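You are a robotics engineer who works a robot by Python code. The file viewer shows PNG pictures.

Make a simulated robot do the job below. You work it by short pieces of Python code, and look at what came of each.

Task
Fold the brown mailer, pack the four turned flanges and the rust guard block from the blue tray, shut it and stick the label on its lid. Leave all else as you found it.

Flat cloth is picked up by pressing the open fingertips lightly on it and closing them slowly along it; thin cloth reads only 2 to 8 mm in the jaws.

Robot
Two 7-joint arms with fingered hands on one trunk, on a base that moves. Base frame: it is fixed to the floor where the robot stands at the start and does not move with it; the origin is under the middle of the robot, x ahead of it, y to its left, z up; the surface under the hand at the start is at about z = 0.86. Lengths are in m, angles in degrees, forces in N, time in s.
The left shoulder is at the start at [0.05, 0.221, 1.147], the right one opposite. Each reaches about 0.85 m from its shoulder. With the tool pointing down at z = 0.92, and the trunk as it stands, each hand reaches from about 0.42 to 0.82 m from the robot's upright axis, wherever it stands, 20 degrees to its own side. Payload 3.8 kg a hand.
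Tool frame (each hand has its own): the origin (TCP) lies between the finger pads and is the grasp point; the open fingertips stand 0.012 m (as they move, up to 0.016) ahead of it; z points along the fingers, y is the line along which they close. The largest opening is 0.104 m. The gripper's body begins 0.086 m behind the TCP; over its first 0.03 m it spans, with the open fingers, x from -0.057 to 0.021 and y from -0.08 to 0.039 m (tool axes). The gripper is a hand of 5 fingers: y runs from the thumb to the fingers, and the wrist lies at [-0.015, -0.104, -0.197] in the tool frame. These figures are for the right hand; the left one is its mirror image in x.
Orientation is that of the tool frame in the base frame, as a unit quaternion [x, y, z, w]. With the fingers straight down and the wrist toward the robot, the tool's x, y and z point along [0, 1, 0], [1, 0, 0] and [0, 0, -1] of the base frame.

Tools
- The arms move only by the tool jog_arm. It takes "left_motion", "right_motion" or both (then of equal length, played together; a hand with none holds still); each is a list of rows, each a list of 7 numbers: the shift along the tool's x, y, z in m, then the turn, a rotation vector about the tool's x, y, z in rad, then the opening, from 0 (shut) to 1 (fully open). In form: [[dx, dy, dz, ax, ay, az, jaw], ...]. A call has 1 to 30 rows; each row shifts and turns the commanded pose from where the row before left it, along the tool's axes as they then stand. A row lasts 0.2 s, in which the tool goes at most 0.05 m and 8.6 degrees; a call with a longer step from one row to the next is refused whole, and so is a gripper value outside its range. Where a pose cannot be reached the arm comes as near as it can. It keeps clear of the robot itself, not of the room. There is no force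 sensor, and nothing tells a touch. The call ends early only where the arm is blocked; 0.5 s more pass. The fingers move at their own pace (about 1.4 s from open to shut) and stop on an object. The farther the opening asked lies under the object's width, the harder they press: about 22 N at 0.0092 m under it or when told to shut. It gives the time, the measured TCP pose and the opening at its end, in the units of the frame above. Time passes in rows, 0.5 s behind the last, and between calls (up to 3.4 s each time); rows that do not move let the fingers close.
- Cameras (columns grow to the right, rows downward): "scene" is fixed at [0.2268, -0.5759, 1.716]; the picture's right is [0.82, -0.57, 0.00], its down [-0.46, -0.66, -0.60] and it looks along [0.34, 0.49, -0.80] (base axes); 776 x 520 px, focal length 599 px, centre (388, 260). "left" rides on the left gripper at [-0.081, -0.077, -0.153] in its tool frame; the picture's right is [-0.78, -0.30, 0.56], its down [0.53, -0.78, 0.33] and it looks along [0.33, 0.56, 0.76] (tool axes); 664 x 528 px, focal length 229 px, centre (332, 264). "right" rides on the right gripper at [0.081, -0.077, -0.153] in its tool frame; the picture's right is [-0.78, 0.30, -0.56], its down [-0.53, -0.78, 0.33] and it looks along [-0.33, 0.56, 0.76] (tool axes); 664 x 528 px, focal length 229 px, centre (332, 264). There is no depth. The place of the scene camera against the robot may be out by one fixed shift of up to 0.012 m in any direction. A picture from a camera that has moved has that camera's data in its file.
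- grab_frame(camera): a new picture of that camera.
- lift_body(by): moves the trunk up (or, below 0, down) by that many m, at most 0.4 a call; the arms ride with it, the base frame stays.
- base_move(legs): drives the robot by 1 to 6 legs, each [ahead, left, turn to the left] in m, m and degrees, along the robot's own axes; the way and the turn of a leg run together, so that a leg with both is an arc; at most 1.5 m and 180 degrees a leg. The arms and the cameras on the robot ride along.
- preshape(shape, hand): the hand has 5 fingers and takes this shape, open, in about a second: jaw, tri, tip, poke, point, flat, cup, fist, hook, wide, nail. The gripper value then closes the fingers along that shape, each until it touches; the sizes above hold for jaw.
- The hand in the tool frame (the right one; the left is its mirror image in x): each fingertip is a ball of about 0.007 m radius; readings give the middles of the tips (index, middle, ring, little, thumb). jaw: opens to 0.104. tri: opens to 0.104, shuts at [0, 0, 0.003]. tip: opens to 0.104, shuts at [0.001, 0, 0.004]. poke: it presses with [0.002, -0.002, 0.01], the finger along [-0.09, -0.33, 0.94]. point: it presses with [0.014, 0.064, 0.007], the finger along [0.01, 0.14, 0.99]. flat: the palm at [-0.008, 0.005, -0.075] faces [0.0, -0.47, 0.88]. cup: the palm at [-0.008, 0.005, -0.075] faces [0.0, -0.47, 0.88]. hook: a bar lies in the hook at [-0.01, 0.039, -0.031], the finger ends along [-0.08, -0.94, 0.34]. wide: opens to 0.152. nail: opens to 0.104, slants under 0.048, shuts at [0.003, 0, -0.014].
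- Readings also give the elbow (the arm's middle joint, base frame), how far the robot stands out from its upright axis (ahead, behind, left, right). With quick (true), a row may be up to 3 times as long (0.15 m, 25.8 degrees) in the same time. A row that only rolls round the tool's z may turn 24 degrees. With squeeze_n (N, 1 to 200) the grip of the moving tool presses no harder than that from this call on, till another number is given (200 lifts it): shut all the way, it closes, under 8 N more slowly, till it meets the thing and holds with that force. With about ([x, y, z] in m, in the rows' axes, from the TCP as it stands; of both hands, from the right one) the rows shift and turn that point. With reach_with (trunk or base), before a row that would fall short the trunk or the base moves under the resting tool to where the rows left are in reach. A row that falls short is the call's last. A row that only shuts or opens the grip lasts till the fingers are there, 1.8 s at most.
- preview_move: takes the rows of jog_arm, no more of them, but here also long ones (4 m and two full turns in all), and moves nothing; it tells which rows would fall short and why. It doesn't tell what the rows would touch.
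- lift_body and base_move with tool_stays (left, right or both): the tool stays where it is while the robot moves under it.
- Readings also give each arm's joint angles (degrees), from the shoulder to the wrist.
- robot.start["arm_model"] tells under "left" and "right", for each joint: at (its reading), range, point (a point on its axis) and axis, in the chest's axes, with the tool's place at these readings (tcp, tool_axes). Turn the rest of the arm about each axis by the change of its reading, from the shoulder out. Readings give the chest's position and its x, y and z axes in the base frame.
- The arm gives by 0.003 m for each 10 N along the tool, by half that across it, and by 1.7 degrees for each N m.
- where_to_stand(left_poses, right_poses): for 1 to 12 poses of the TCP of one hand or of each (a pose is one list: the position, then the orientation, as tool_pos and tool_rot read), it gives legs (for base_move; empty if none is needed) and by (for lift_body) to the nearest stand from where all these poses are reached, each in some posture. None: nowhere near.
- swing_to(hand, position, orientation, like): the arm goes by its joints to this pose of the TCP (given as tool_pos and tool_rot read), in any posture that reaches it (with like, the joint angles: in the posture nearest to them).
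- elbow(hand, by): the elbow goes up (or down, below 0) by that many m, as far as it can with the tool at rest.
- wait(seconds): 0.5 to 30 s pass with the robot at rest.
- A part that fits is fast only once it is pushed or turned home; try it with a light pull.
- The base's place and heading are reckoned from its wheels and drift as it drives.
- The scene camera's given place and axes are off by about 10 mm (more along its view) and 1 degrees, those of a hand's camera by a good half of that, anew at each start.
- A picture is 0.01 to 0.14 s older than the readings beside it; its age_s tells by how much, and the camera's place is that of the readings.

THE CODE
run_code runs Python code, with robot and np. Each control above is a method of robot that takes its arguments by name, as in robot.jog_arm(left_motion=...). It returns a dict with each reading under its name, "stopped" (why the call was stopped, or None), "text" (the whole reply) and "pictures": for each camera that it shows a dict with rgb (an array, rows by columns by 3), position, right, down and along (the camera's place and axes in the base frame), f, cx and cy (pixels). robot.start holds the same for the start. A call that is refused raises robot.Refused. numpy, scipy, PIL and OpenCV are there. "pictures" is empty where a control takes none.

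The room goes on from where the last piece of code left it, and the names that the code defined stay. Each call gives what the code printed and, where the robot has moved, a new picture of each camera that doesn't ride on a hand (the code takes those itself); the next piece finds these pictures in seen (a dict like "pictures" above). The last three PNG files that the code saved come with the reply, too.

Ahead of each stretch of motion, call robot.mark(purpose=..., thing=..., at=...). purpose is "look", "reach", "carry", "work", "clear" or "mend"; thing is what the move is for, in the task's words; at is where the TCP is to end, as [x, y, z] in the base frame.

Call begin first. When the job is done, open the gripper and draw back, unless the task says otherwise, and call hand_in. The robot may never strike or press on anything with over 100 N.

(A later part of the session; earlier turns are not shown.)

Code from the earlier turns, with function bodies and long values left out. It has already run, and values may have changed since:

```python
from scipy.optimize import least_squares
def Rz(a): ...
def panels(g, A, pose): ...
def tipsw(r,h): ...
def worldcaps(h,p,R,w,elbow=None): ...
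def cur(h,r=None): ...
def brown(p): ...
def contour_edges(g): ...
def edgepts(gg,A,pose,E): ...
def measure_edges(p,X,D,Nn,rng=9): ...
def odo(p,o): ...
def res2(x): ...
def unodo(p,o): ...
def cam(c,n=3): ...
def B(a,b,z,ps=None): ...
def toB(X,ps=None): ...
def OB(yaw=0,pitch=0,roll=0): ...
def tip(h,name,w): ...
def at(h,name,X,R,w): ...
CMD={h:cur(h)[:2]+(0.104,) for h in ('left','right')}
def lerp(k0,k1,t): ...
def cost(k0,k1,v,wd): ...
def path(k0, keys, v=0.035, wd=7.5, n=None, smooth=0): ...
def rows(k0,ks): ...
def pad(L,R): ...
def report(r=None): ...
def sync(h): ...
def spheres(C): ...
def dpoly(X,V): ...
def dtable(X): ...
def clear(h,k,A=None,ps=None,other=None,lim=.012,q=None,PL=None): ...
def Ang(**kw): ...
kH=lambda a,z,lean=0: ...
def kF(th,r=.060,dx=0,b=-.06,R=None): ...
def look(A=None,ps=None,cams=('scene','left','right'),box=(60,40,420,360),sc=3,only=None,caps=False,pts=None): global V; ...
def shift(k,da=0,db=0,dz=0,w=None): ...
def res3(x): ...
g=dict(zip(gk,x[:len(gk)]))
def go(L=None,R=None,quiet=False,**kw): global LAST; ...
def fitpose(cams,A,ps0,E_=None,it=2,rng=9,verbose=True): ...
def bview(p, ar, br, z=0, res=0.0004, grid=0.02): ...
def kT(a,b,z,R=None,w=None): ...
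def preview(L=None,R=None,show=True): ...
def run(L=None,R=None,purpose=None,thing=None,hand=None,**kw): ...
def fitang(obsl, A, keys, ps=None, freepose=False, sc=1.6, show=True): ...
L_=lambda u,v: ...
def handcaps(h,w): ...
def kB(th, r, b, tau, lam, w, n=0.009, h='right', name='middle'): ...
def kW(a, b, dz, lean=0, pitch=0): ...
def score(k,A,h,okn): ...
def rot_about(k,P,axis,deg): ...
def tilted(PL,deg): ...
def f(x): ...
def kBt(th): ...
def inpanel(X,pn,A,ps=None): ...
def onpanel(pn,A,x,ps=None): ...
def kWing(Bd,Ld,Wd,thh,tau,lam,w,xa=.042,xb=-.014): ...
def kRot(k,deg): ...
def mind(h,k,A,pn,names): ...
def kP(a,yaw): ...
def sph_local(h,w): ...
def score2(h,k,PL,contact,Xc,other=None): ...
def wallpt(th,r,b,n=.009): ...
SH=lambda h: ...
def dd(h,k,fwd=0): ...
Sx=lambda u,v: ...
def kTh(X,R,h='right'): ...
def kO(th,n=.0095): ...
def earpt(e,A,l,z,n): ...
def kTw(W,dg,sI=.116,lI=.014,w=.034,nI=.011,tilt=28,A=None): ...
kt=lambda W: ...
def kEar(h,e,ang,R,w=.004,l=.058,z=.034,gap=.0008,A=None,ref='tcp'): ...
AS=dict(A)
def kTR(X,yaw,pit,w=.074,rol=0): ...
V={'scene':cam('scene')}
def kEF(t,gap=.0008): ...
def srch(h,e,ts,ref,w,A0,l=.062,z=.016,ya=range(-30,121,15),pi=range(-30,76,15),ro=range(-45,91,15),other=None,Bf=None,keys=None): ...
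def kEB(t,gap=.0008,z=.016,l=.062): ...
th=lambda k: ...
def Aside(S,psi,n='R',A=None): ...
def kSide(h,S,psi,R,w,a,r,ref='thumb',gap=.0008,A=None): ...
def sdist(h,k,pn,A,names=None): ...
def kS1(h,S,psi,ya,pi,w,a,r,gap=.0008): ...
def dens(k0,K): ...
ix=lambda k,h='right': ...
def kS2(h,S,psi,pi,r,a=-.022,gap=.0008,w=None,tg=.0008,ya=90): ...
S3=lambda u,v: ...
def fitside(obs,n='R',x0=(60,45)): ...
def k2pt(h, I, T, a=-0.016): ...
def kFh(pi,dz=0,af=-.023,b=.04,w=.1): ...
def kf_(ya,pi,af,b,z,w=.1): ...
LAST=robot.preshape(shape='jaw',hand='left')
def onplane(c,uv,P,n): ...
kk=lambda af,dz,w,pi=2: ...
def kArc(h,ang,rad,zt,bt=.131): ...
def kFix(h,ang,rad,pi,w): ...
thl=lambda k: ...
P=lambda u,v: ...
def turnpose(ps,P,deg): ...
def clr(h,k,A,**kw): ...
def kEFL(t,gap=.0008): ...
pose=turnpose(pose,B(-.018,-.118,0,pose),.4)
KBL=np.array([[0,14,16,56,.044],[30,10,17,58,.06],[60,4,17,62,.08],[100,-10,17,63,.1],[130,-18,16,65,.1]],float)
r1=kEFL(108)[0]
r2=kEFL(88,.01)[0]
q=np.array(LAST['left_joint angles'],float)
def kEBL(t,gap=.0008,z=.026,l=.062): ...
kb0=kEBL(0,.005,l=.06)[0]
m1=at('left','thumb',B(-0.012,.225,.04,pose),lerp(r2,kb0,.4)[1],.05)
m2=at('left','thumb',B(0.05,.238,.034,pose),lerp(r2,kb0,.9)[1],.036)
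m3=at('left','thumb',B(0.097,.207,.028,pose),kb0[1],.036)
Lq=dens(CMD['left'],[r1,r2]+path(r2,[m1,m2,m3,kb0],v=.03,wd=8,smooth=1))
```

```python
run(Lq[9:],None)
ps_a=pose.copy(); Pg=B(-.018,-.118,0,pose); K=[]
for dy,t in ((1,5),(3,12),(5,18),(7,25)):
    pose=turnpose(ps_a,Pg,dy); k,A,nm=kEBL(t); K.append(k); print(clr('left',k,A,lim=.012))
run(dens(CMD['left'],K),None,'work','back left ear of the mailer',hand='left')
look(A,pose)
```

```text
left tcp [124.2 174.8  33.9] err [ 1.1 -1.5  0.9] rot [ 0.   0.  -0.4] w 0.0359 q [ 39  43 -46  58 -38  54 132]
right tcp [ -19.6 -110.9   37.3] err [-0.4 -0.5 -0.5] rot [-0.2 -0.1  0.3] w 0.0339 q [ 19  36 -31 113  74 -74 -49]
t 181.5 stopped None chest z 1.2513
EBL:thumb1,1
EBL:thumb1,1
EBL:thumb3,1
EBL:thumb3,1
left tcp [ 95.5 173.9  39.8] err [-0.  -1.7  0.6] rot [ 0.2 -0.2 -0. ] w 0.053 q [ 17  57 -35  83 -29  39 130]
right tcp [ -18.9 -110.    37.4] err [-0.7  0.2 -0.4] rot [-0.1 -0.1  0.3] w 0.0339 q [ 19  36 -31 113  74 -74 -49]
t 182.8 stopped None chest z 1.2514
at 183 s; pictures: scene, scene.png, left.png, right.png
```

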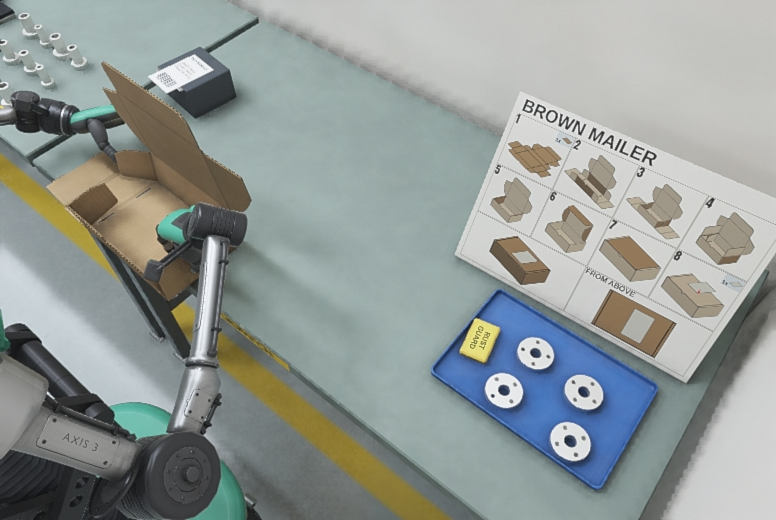

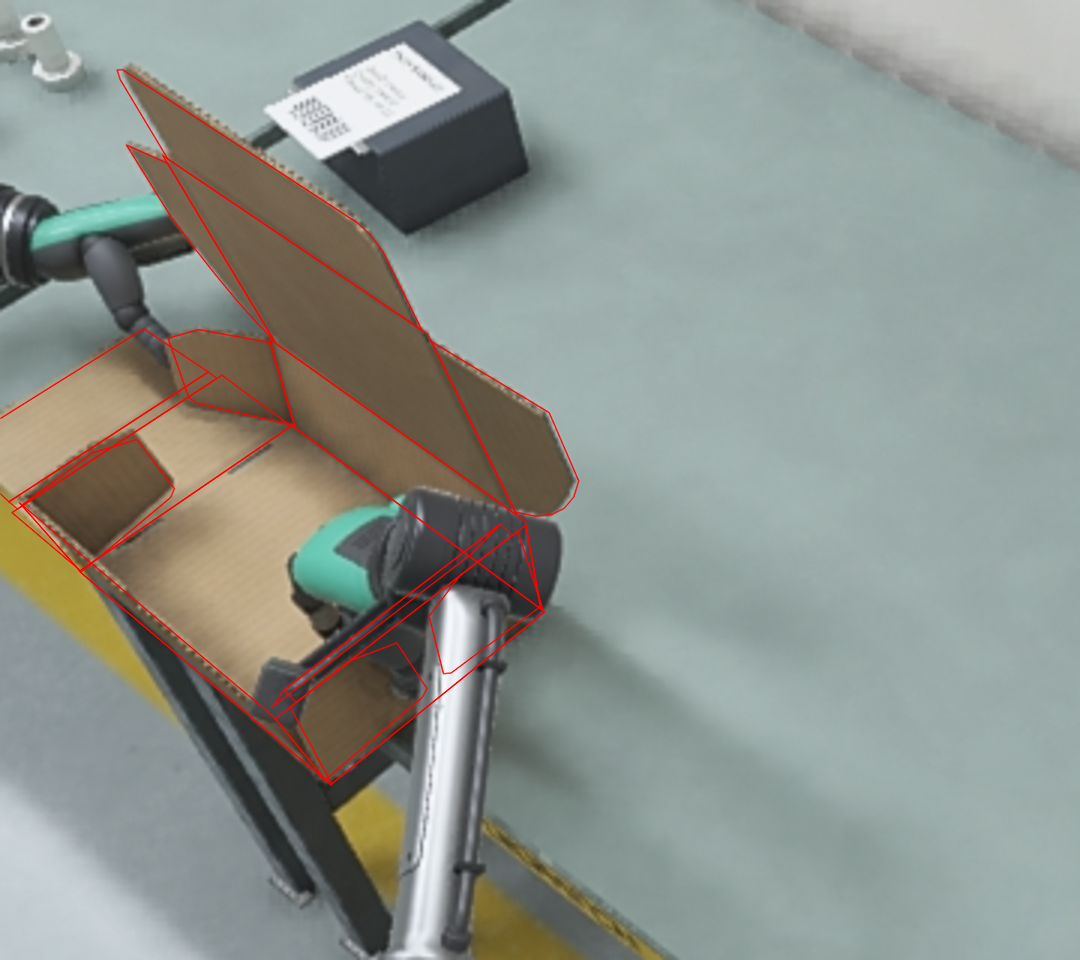

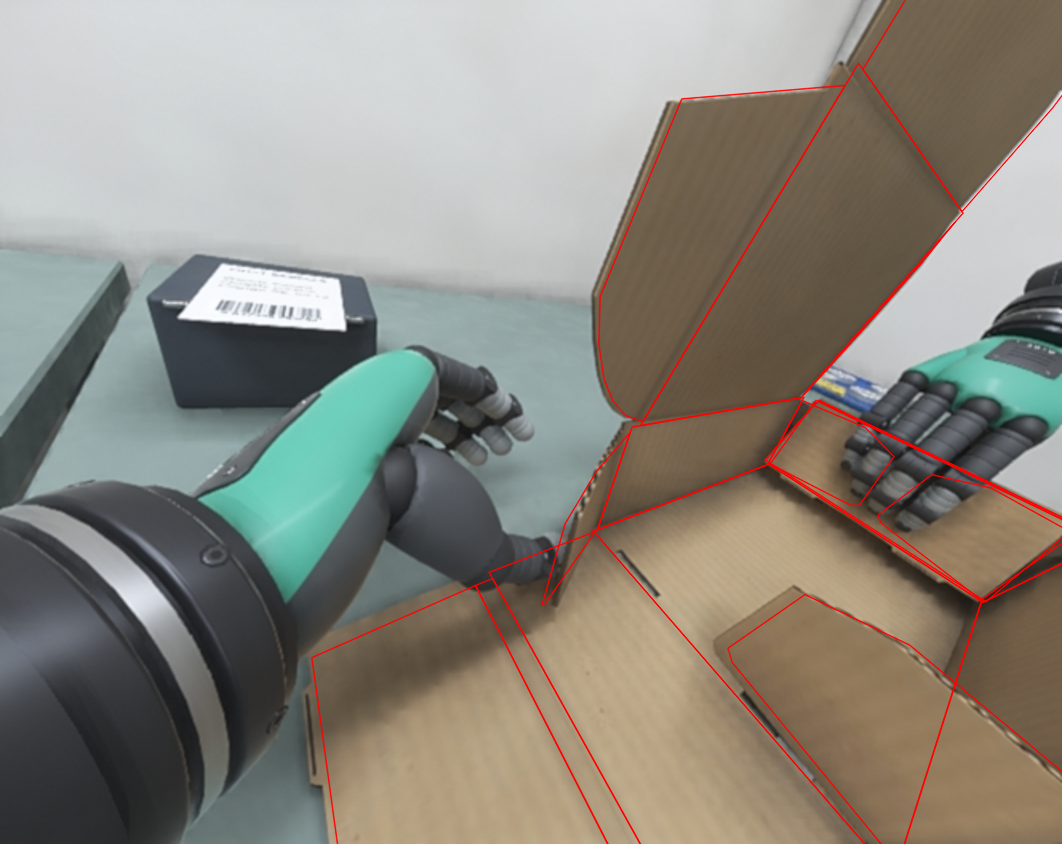

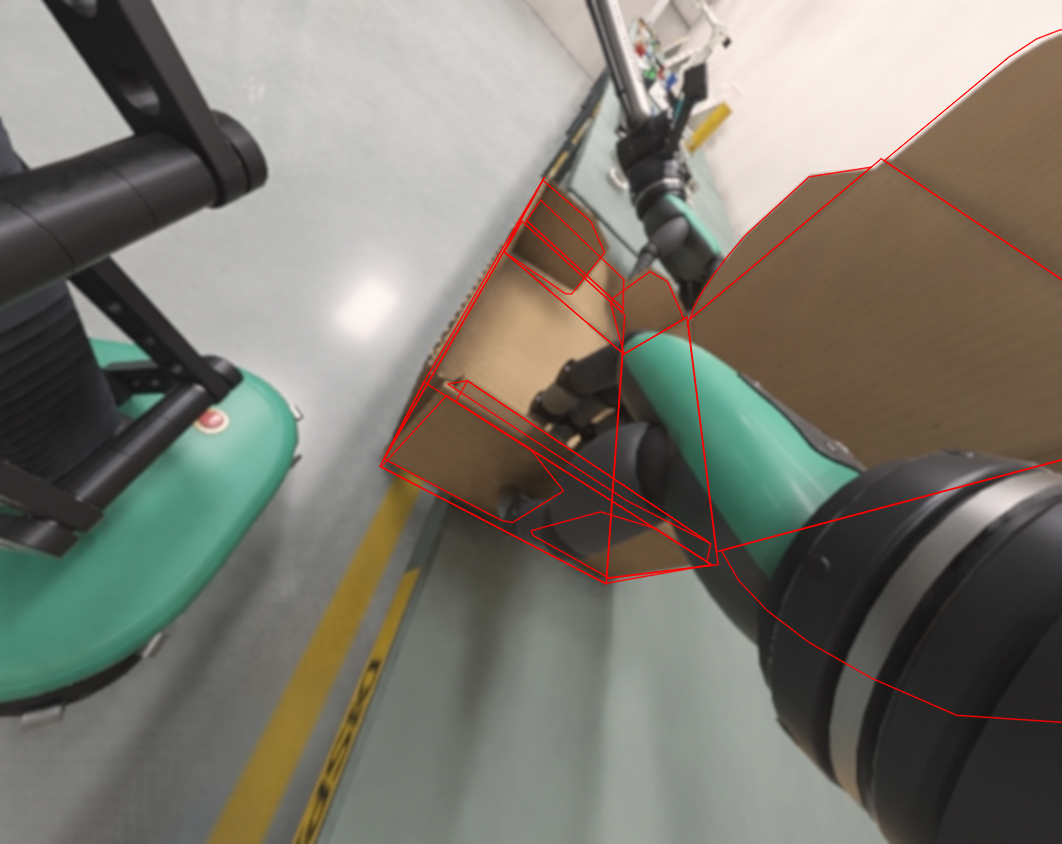

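```python
pose=turnpose(ps_a,Pg,7.0); AS.update(EFL=86)
run([kEBL(t)[0] for t in (40,54,68,82,96)],None,'work','back left ear of the mailer',hand='left')
look(kEBL(96)[1],pose)
```

```text
left tcp [ 72.7 131.8  51.9] err [-1.   1.1  2.3] rot [-0.  -0.3 -0.1] w 0.0967 q [ -4  54 -23 103 -20  14 122]
right tcp [ -18.5 -110.2   37.7] err [-0.3  0.1 -0.1] rot [-0.1 -0.1  0.3] w 0.0326 q [ 19  36 -31 113  74 -74 -49]
t 184.3 stopped None chest z 1.2514
at 184 s; pictures: scene, scene.png, left.png, right.png
```

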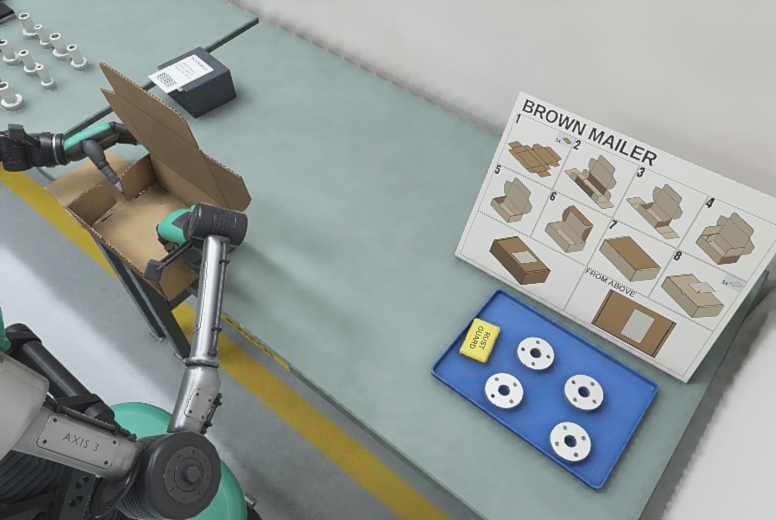

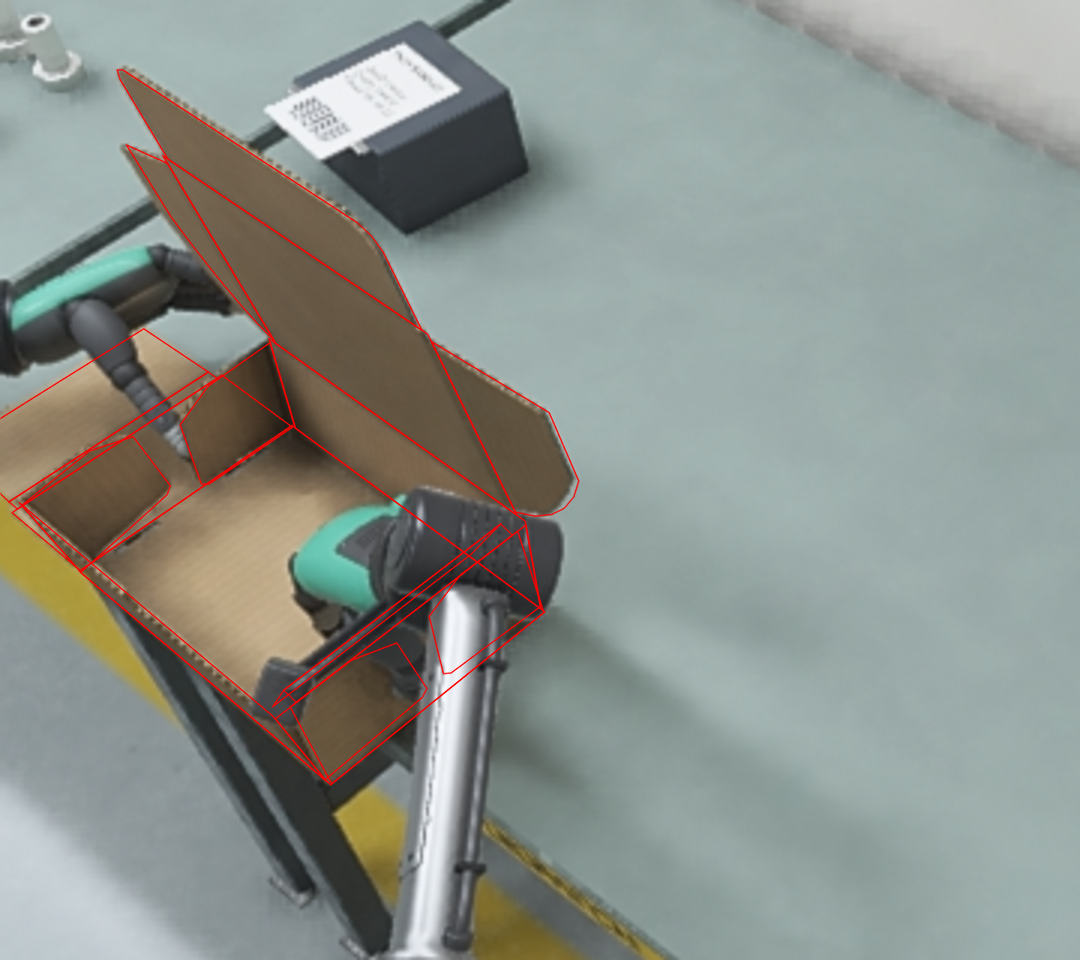

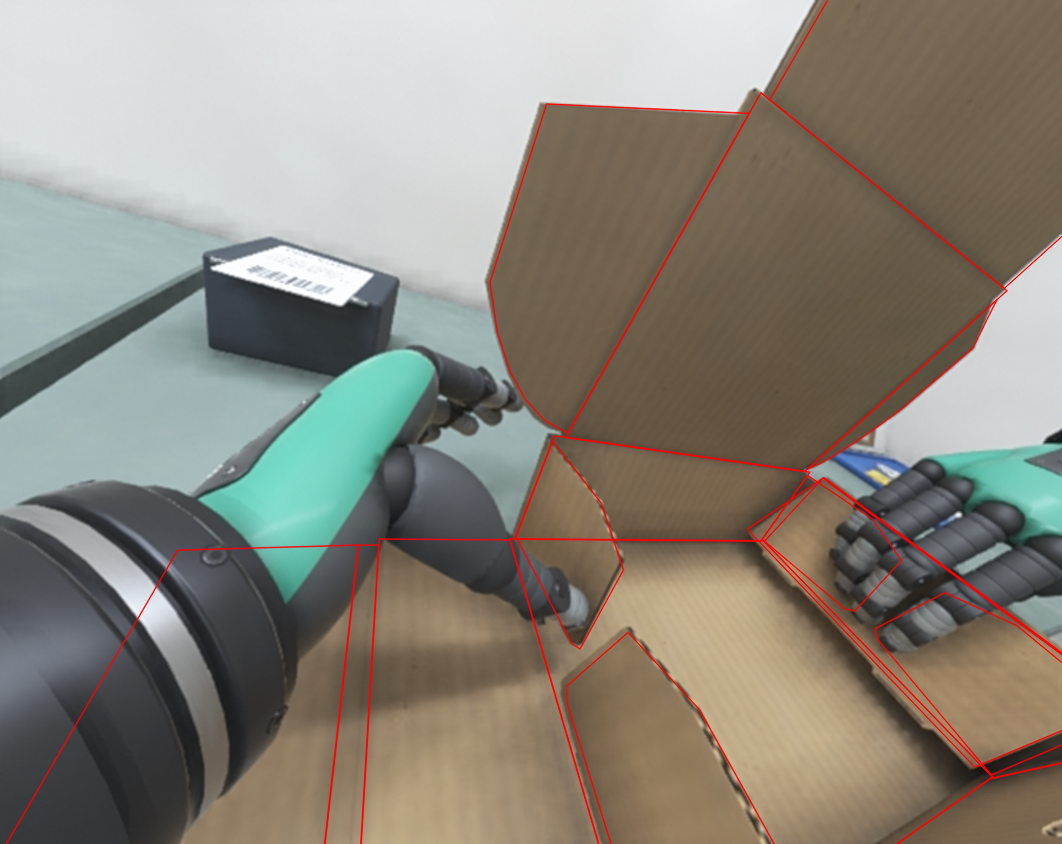

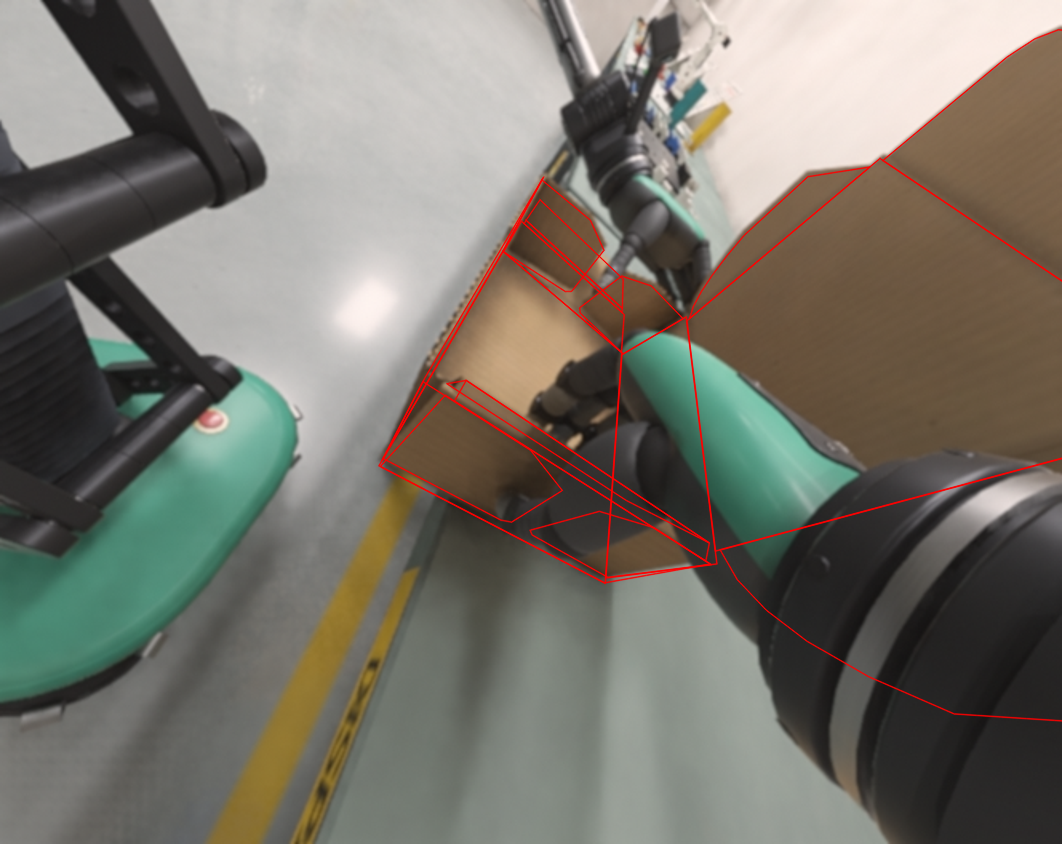

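```python
AS.update(B=84.5,LID=12,F=84.5)
def kEBp(t,w,o,z=.022,l=.06,gap=.0008): return kEar('left','EBL',t,OB(*o),w=w,l=l,z=z,gap=gap,A=dict(AS),ref='thumb')
for t,w,o,z in [(108,.085,(12,15,-63),.024),(120,.07,(14,14,-64),.022),(133,.058,(15,14,-65),.021),(133,.058,(10,14,-65),.021),(133,.058,(20,12,-65),.021)]:
    k,A,nm=kEBp(t,w,o,z); print(t,w,nm,thl(k),ix(k,'left'),clr('left',k,A,other=CMD['right'],lim=.016))
def kEdges(F,B_,lift=0,past=.007,roll=-63,l=.044,eF=86,eB=88):
    A=dict(AS,F=F,B=B_,EFL=eF,EBL=eB)
    Xf=onpanel('EFL',A,(-.0687,l,0)); Xb=onpanel('EBL',A,(.0687,l,0))
    def mk(x): return at('left','thumb',Xf+Rz(pose[3])@[0,-past,.0045+lift],OB(x[0],x[1],roll),x[2])
    s=least_squares(lambda x:(mk(x)[0]+mk(x)[1]@tip('left','ring',x[2])-(Xb+Rz(pose[3])@[0,-past,.0045+lift]))*1000,[-10,20,.066],x_scale=[1,1,.001])
    k=mk(s.x); return (k[0],k[1],round(k[2],4)),A,s.x
for F_,B_,lf in ((84.5,84.5,.008),(84.5,84.5,0),(90,90,0)):
    k,A,x=kEdges(F_,B_,lf); print(x.round(3),thl(k),dd('left',k),clr('left',k,A,other=CMD['right'],lim=.016))
```

```text
108 0.085 thumb3 [ 24. 109.  30.] [117. 124.  60.] EBL:thumb3,1 WL:index1,11
120 0.07 thumb3 [27. 96. 27.] [106. 112.  52.] B:index2,8 LID:index2,15 EBL:thumb3,1 WL:index1,8 table:little3,12
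133 0.058 index3 [ 11. 109.  28.] [ 78. 123.  50.] B:index3,1 EFL:thumb1,5 EBL:index3,1 SL:little3,8 table:little3,10
133 0.058 index3 [  7. 113.  28.] [ 76. 121.  50.] B:index3,3 EFL:thumb1,4 EBL:index3,1 SL:little3,8 table:little3,10
133 0.058 index3 [ 14. 106.  28.] [ 80. 126.  47.] B:index3,1 EFL:thumb1,6 EBL:index3,1 SL:little3,5 RL:little1,16 table:little3,7
[-10.591  16.265   0.068] [-44. 116.  85.] 0.397 EFL:thumb3,7 EBL:ring3,7
[-10.591  16.265   0.068] [-44. 116.  77.] 0.402 EFL:thumb3,0 EBL:ring3,1
[-12.568  19.489   0.054] [-37. 116.  73.] 0.413 EFL:thumb3,0 EBL:ring3,1
at 184 s; pictures: none, as the robot has not moved
```

```python
def kEBp(t,w,o,z=.022,l=.06,gap=.0008):
    A=dict(AS,EBL=t); k=at('left','thumb',earpt('EBL',A,l,z,.03),OB(*o),w); n=panels(g,A,pose)['EBL'][:3,2]
    d,nm=sdist('left',k,'EBL',A,('thumb',)); return (k[0]+n*(d-gap),k[1],w),A,nm
K=[]
for t,w,o,z in [(108,.082,(12,15,-63),.024),(120,.066,(14,15,-63),.022),(128,.06,(15,16,-63),.021),(134,.056,(16,16,-63),.021)]:
    k,A,nm=kEBp(t,w,o,z); K.append(k); print(t,w,nm,thl(k),ix(k,'left'),clr('left',k,A,other=CMD['right'],lim=.016))
kh,Ah,_=kEdges(84.5,84.5,.009)
r1=kEBp(110,.078,(12,16,-63),.022)[0]; r2=kEBp(88,.078,(8,16,-63),.024,gap=.008)[0]
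m1=at('left','thumb',B(-.005,.16,.05,pose),OB(0,16,-63),.072); m2=at('left','thumb',B(-.04,.148,.088,pose),kh[1],kh[2])
Lq=dens(K[-1],[r1,r2]+path(r2,[m1,m2,kh],v=.028,smooth=1))
for k in Lq: print(thl(k),clr('left',k,Ah,other=CMD['right'],lim=.016))
preview(K+Lq)
```

```text
108 0.082 thumb3 [ 24. 109.  30.] [114. 124.  59.] EBL:thumb3,1 WL:index1,10
120 0.066 thumb3 [27. 96. 27.] [102. 111.  52.] B:index2,4 LID:index2,12 EBL:thumb3,1 WL:index1,6 table:little3,14
128 0.06 thumb3 [31. 89. 26.] [ 99. 103.  51.] B:index2,-1 LID:index2,7 EBL:index2,-1 WL:index1,3 table:little3,12
134 0.056 thumb3 [34. 84. 26.] [99. 98. 49.] B:index2,-3 LID:index2,5 EFL:thumb0,16 EBL:index2,-3 WL:index1,2 table:little3,11
[ 24. 106.  28.] B:index2,14 EBL:thumb1,-10 WL:index1,9
[ 24. 137.  30.] EBL:thumb3,8
[  6. 151.  42.] WL:index3,15
[-12. 157.  57.] WL:index3,14
[-27. 152.  74.] 
[-41. 140.  87.] EFL:thumb3,16 EBL:ring3,16
[-44. 116.  86.] EFL:thumb3,8 EBL:ring3,8
preview(11 rows): every row is in reach
at 184 s; pictures: scene
```

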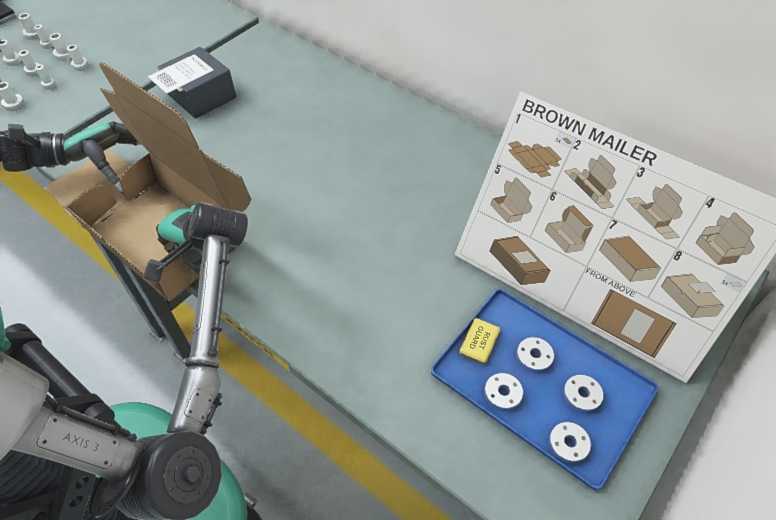

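```python
K=[kEBp(t,w,o,z)[0] for t,w,o,z in [(108,.083,(12,15,-63),.023),(120,.069,(14,14,-63),.021),(128,.064,(15,14,-63),.02),(134,.0605,(16,14,-63),.02)]]
run(K,None,'work','back left ear of the mailer',hand='left')
look(dict(AS,EBL=134),pose,cams=('scene','left'))
```

```text
left tcp [68.8 95.2 35.7] err [ 0.5 -0.   1.2] rot [-0.1  0.2 -0.1] w 0.058 q [ -7  48 -24 109 -20   1 120]
right tcp [ -18.7 -111.9   37.3] err [-0.5 -1.6 -0.5] rot [-0.2 -0.1  0.3] w 0.0321 q [ 19  37 -31 113  74 -74 -49]
t 185.6 stopped None chest z 1.2514
at 187 s; pictures: scene, scene.png, left.png
```

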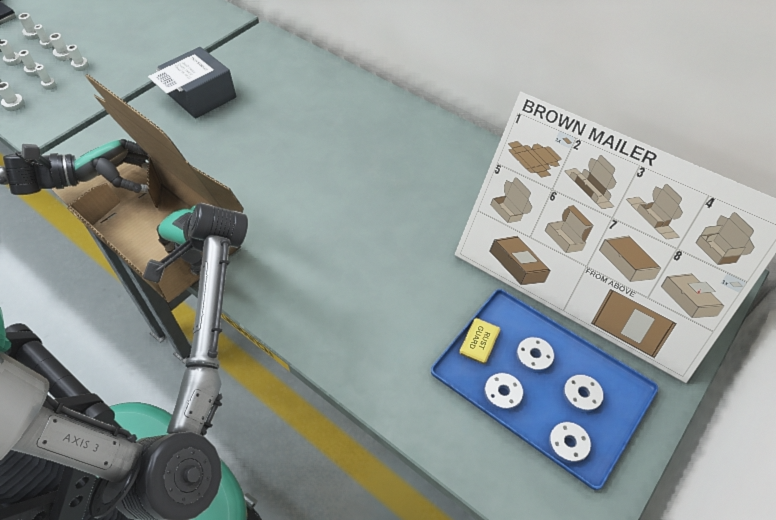

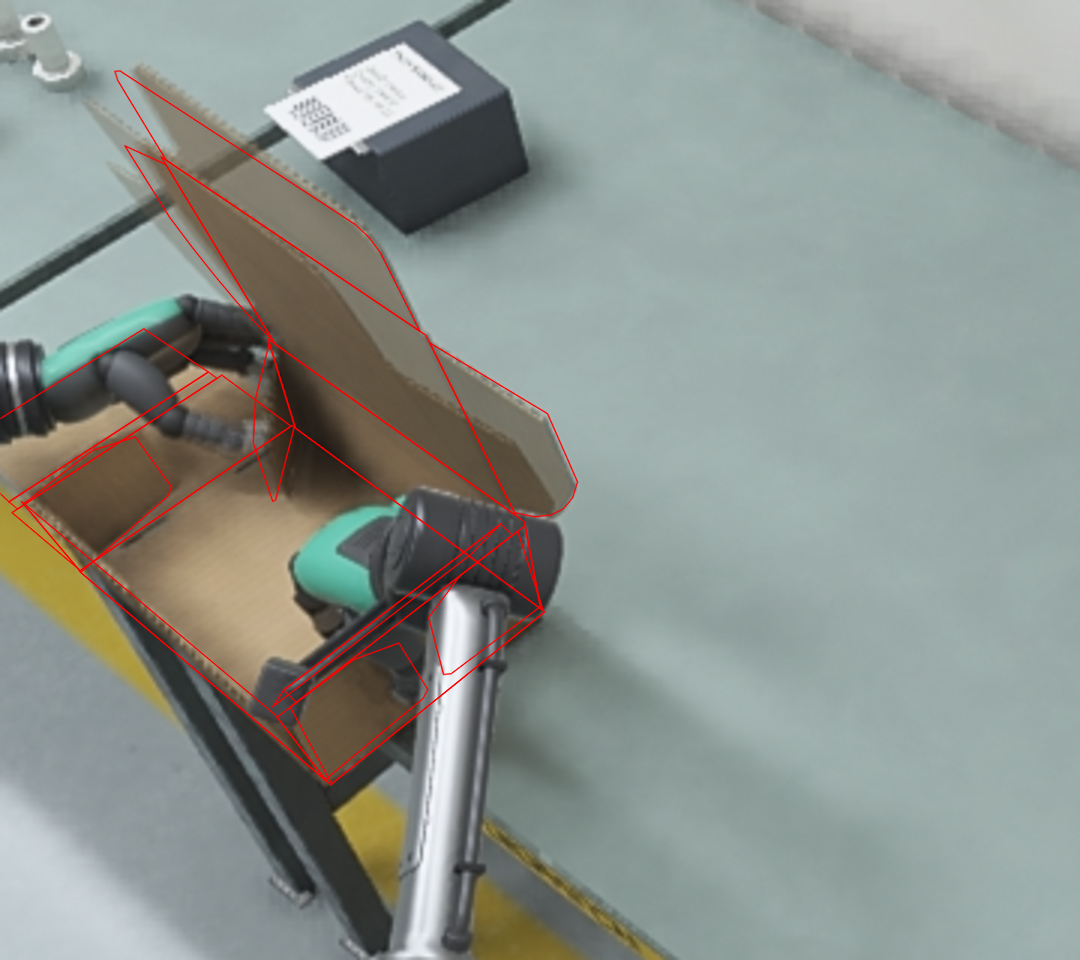

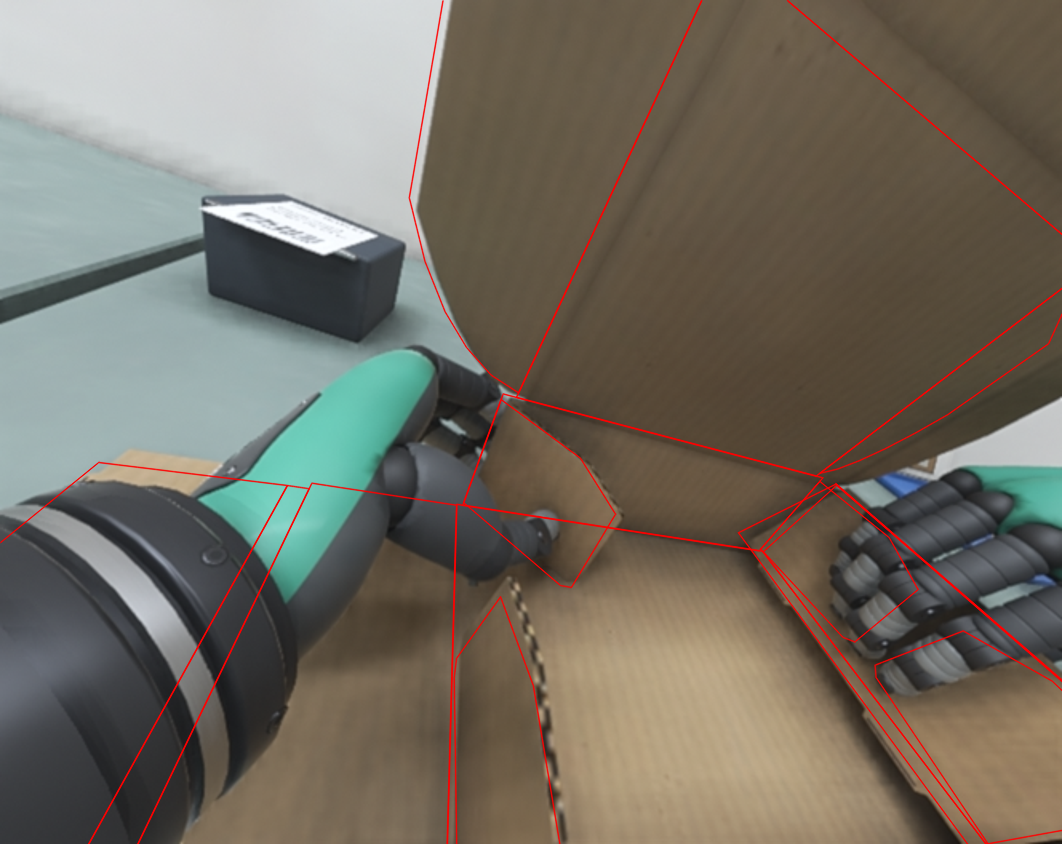

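```python
look(dict(AS,EBL=134,LID=24),pose)
print(V['left'].keys()); print(LAST['left_fingertips'])
```

```text
dict_keys(['position', 'right', 'down', 'along', 'f', 'cx', 'cy', 'age_s', 'rgb'])
[[-0.0048, 0.0393, 0.0044], [0.0108, 0.0369, 0.0033], [0.027, 0.0385, -0.0002], [0.0431, 0.0393, -0.0128], [-0.0005, -0.0312, 0.0039]]
at 187 s; pictures: scene.png, left.png, right.png
```

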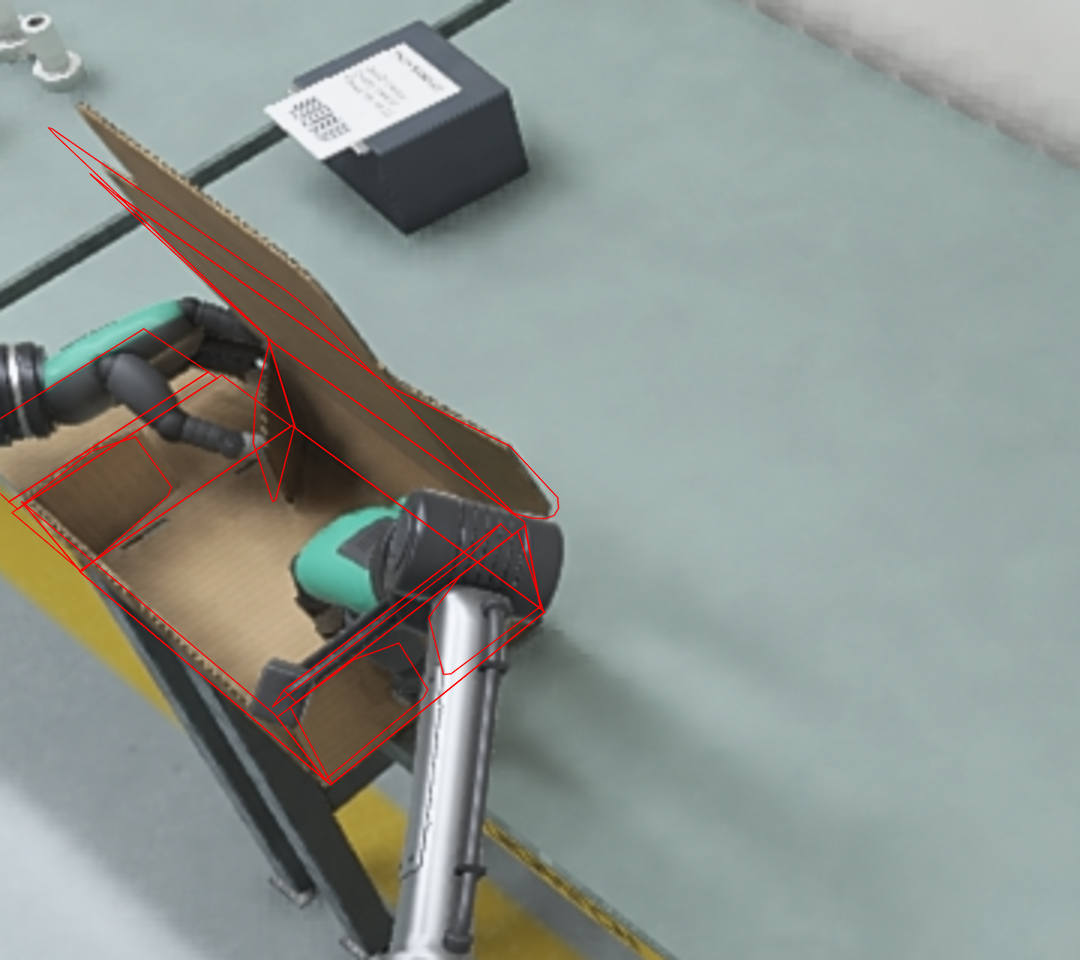

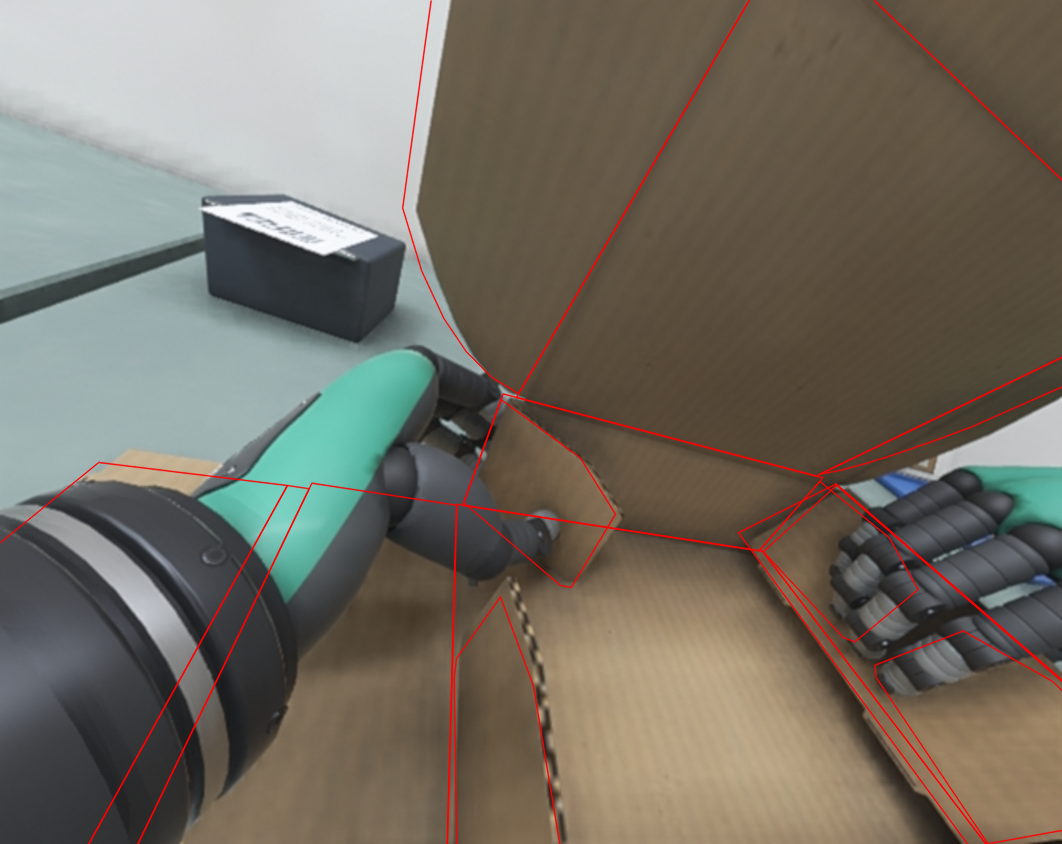

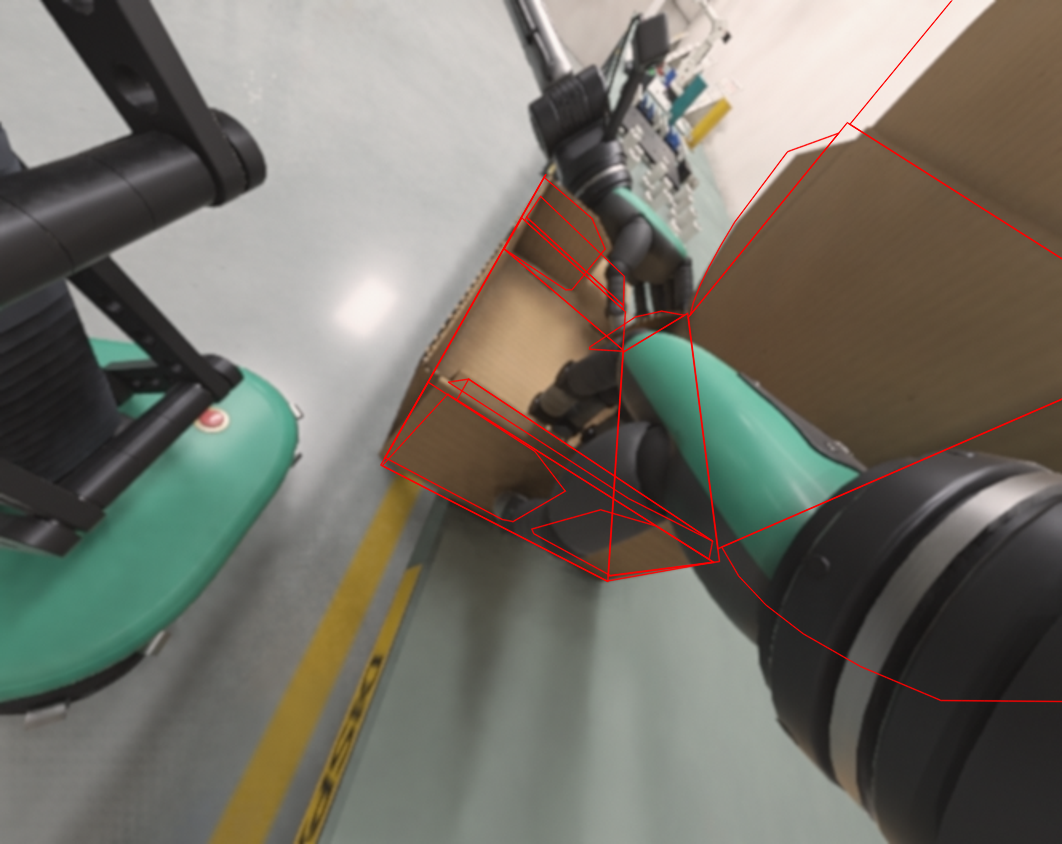

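```python
pose=turnpose(pose,Pg,-1.3); AS.update(B=87,LID=13,F=84,EBL=91,EFL=85)
kh,Ah,_=kEdges(84,87,.009,eF=85,eB=92)
r1=kEBp(112,.082,(12,15,-63),.021)[0]; r2=kEBp(90,.08,(8,16,-63),.024,gap=.008)[0]
m1=at('left','thumb',B(-.008,.16,.05,pose),OB(0,16,-63),.072); m2=at('left','thumb',B(-.042,.148,.088,pose),kh[1],kh[2])
Lq=dens(CMD['left'],[r1,r2]+path(r2,[m1,m2,kh],v=.028,smooth=1))
print([clr('left',k,Ah,other=CMD['right'],lim=.012) for k in Lq])
robot.mark(purpose='reach',thing='left ears of the mailer',at=[float(v) for v in kh[0]])
run(Lq[:-1],None)
look(Ah,pose)
```

```text
['EBL:thumb1,-8', 'EBL:thumb3,10', '', '', '', '', 'EFL:thumb3,8 EBL:ring3,8']
left tcp [ -3.7 133.   98. ] err [ 0.4 -1.1 -0.3] rot [ 0.3 -0.1  0.1] w 0.0632 q [ -2  71 -25 107 -19  36 130]
right tcp [ -18.8 -111.4   36.8] err [-0.4 -1.1 -1. ] rot [-0.3 -0.1  0.3] w 0.0313 q [ 19  36 -31 113  74 -74 -49]
t 188.5 stopped None chest z 1.251
at 188 s; pictures: scene, scene.png, left.png, right.png
```

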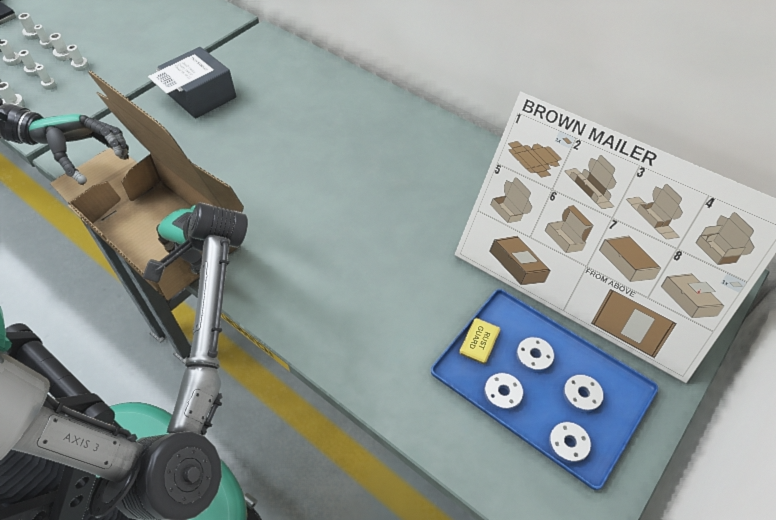

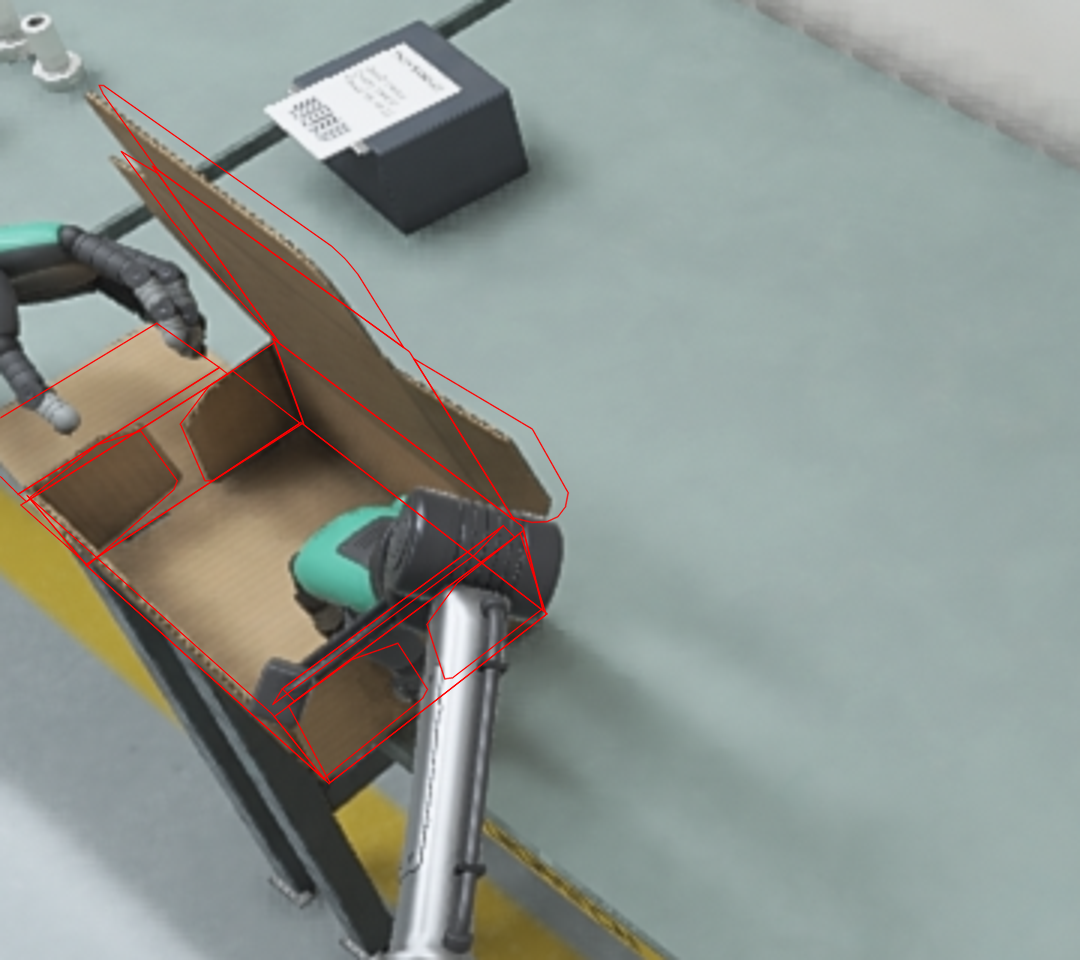

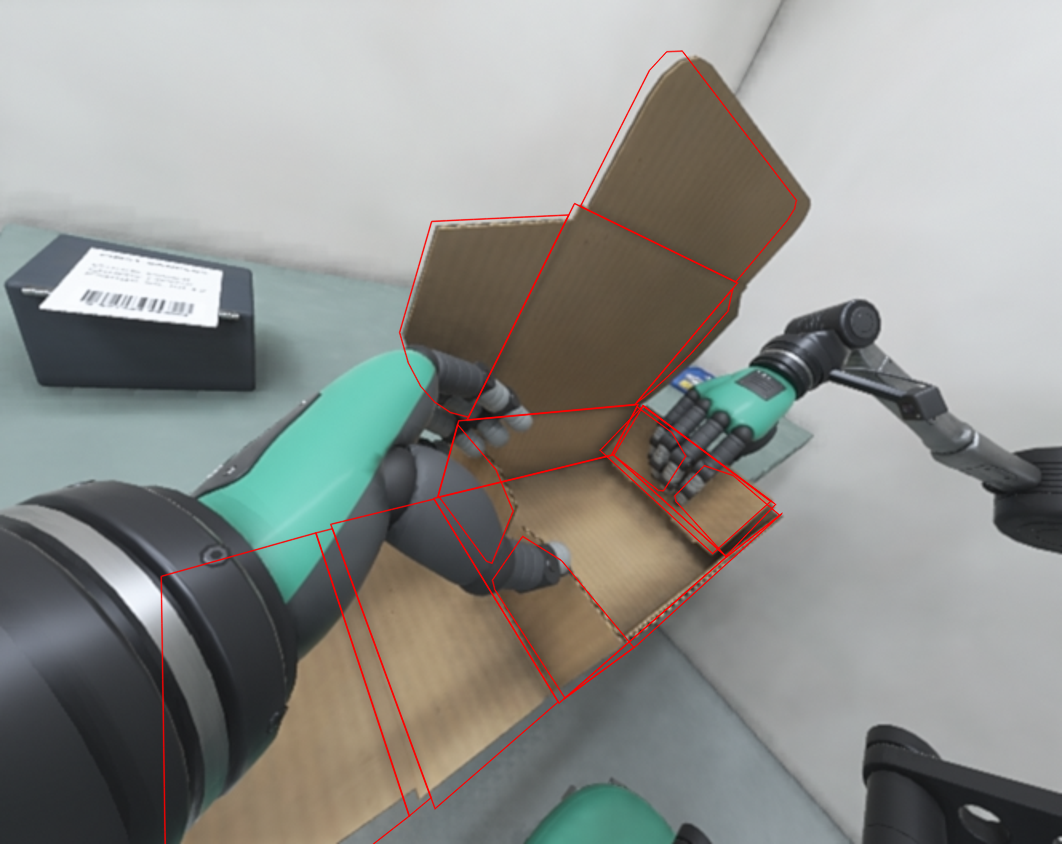

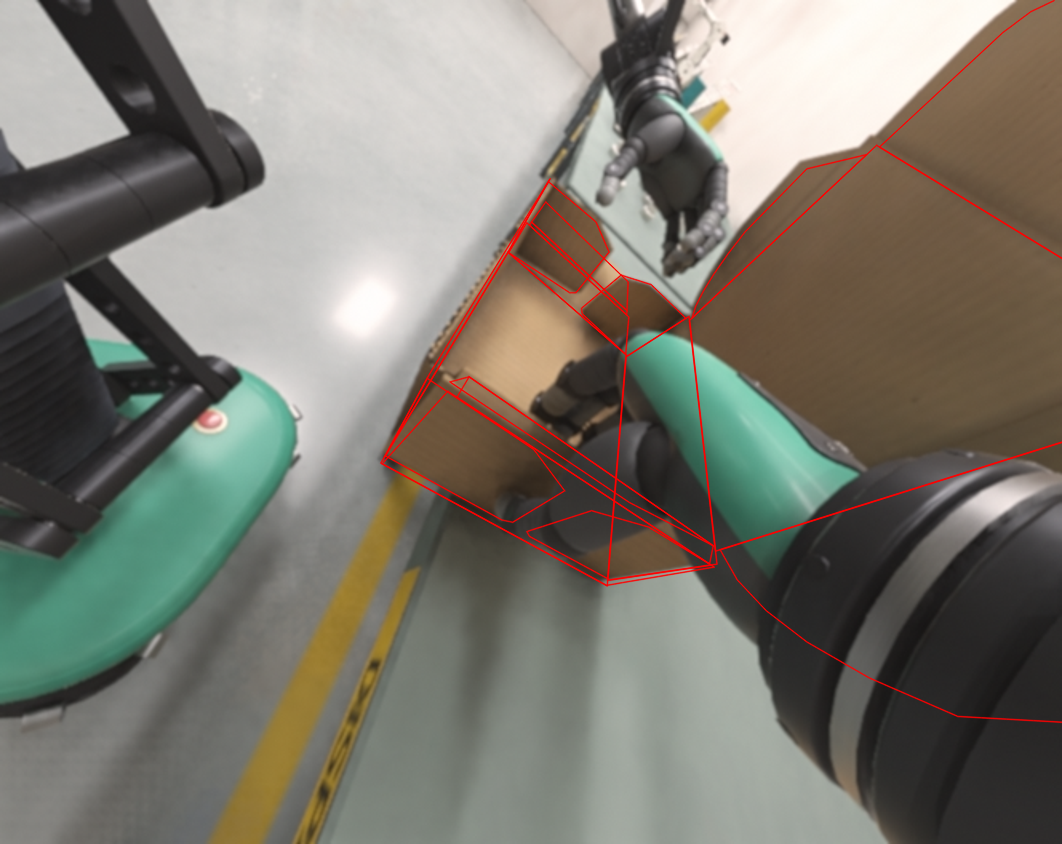

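```python
pose=turnpose(pose,Pg,-.4); AS.update(B=89.5,LID=14,F=83.5,EBL=93,EFL=85)
e0=kEdges(83.5,89.5,.008,eF=85,eB=93)[0]; e1=kEdges(83.5,89.5,0,eF=85,eB=93)[0]; e2=kEdges(87,90,-.001,eF=85,eB=93)[0]; e3,Ah,_=kEdges(90.5,90.5,-.002,eF=85,eB=93)
print([(thl(k),k[2]) for k in (e0,e1,e2,e3)], clr('left',e3,Ah,lim=.012))
kR=CMD['right']; kRo=(kR[0]+[0,0,.0005],kR[1],.037)
run([e0,e1,e1,e2,e3],[kR,kRo,kRo,kRo,kRo],'work','front wall of the mailer',hand='left')
print((toB(tipsw(LAST,'left'),pose)*1000).round(1)); print((toB(tipsw(LAST,'right'),pose)*1000).round(1))
look(Ah,pose)
```

```text
[(array([-45., 117.,  86.]), np.float64(0.0637)), (array([-45., 117.,  78.]), np.float64(0.0637)), (array([-40., 116.,  74.]), np.float64(0.0582)), (array([-36., 116.,  71.]), np.float64(0.053))] EFL:thumb3,-1 EBL:ring3,-1
left tcp [ -4.3 108.4  83.5] err [ 1.4 -1.   0.5] rot [0.2 0.  0.2] w 0.0413 q [  2  64 -29 103 -23  39 127]
right tcp [ -18.8 -110.8   37.5] err [-0.4 -0.5 -0.8] rot [-0.3 -0.1  0.3] w 0.0369 q [ 19  36 -31 113  74 -74 -49]
t 189.9 stopped None chest z 1.251
[[ 17.   97.   96.2]
 [ 27.  102.5  83.3]
 [ 38.7 108.9  72.5]
 [ 46.6 124.6  65.7]
 [-22.  111.9  78.3]]
[[ -24.7  -80.6   37.3]
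 [  -7.4  -80.4   36.9]
 [   9.4  -84.7   41. ]
 [  22.8  -86.4   53.3]
 [ -18.4 -133.3   31.1]]
at 191 s; pictures: scene, scene.png, left.png, right.png
```

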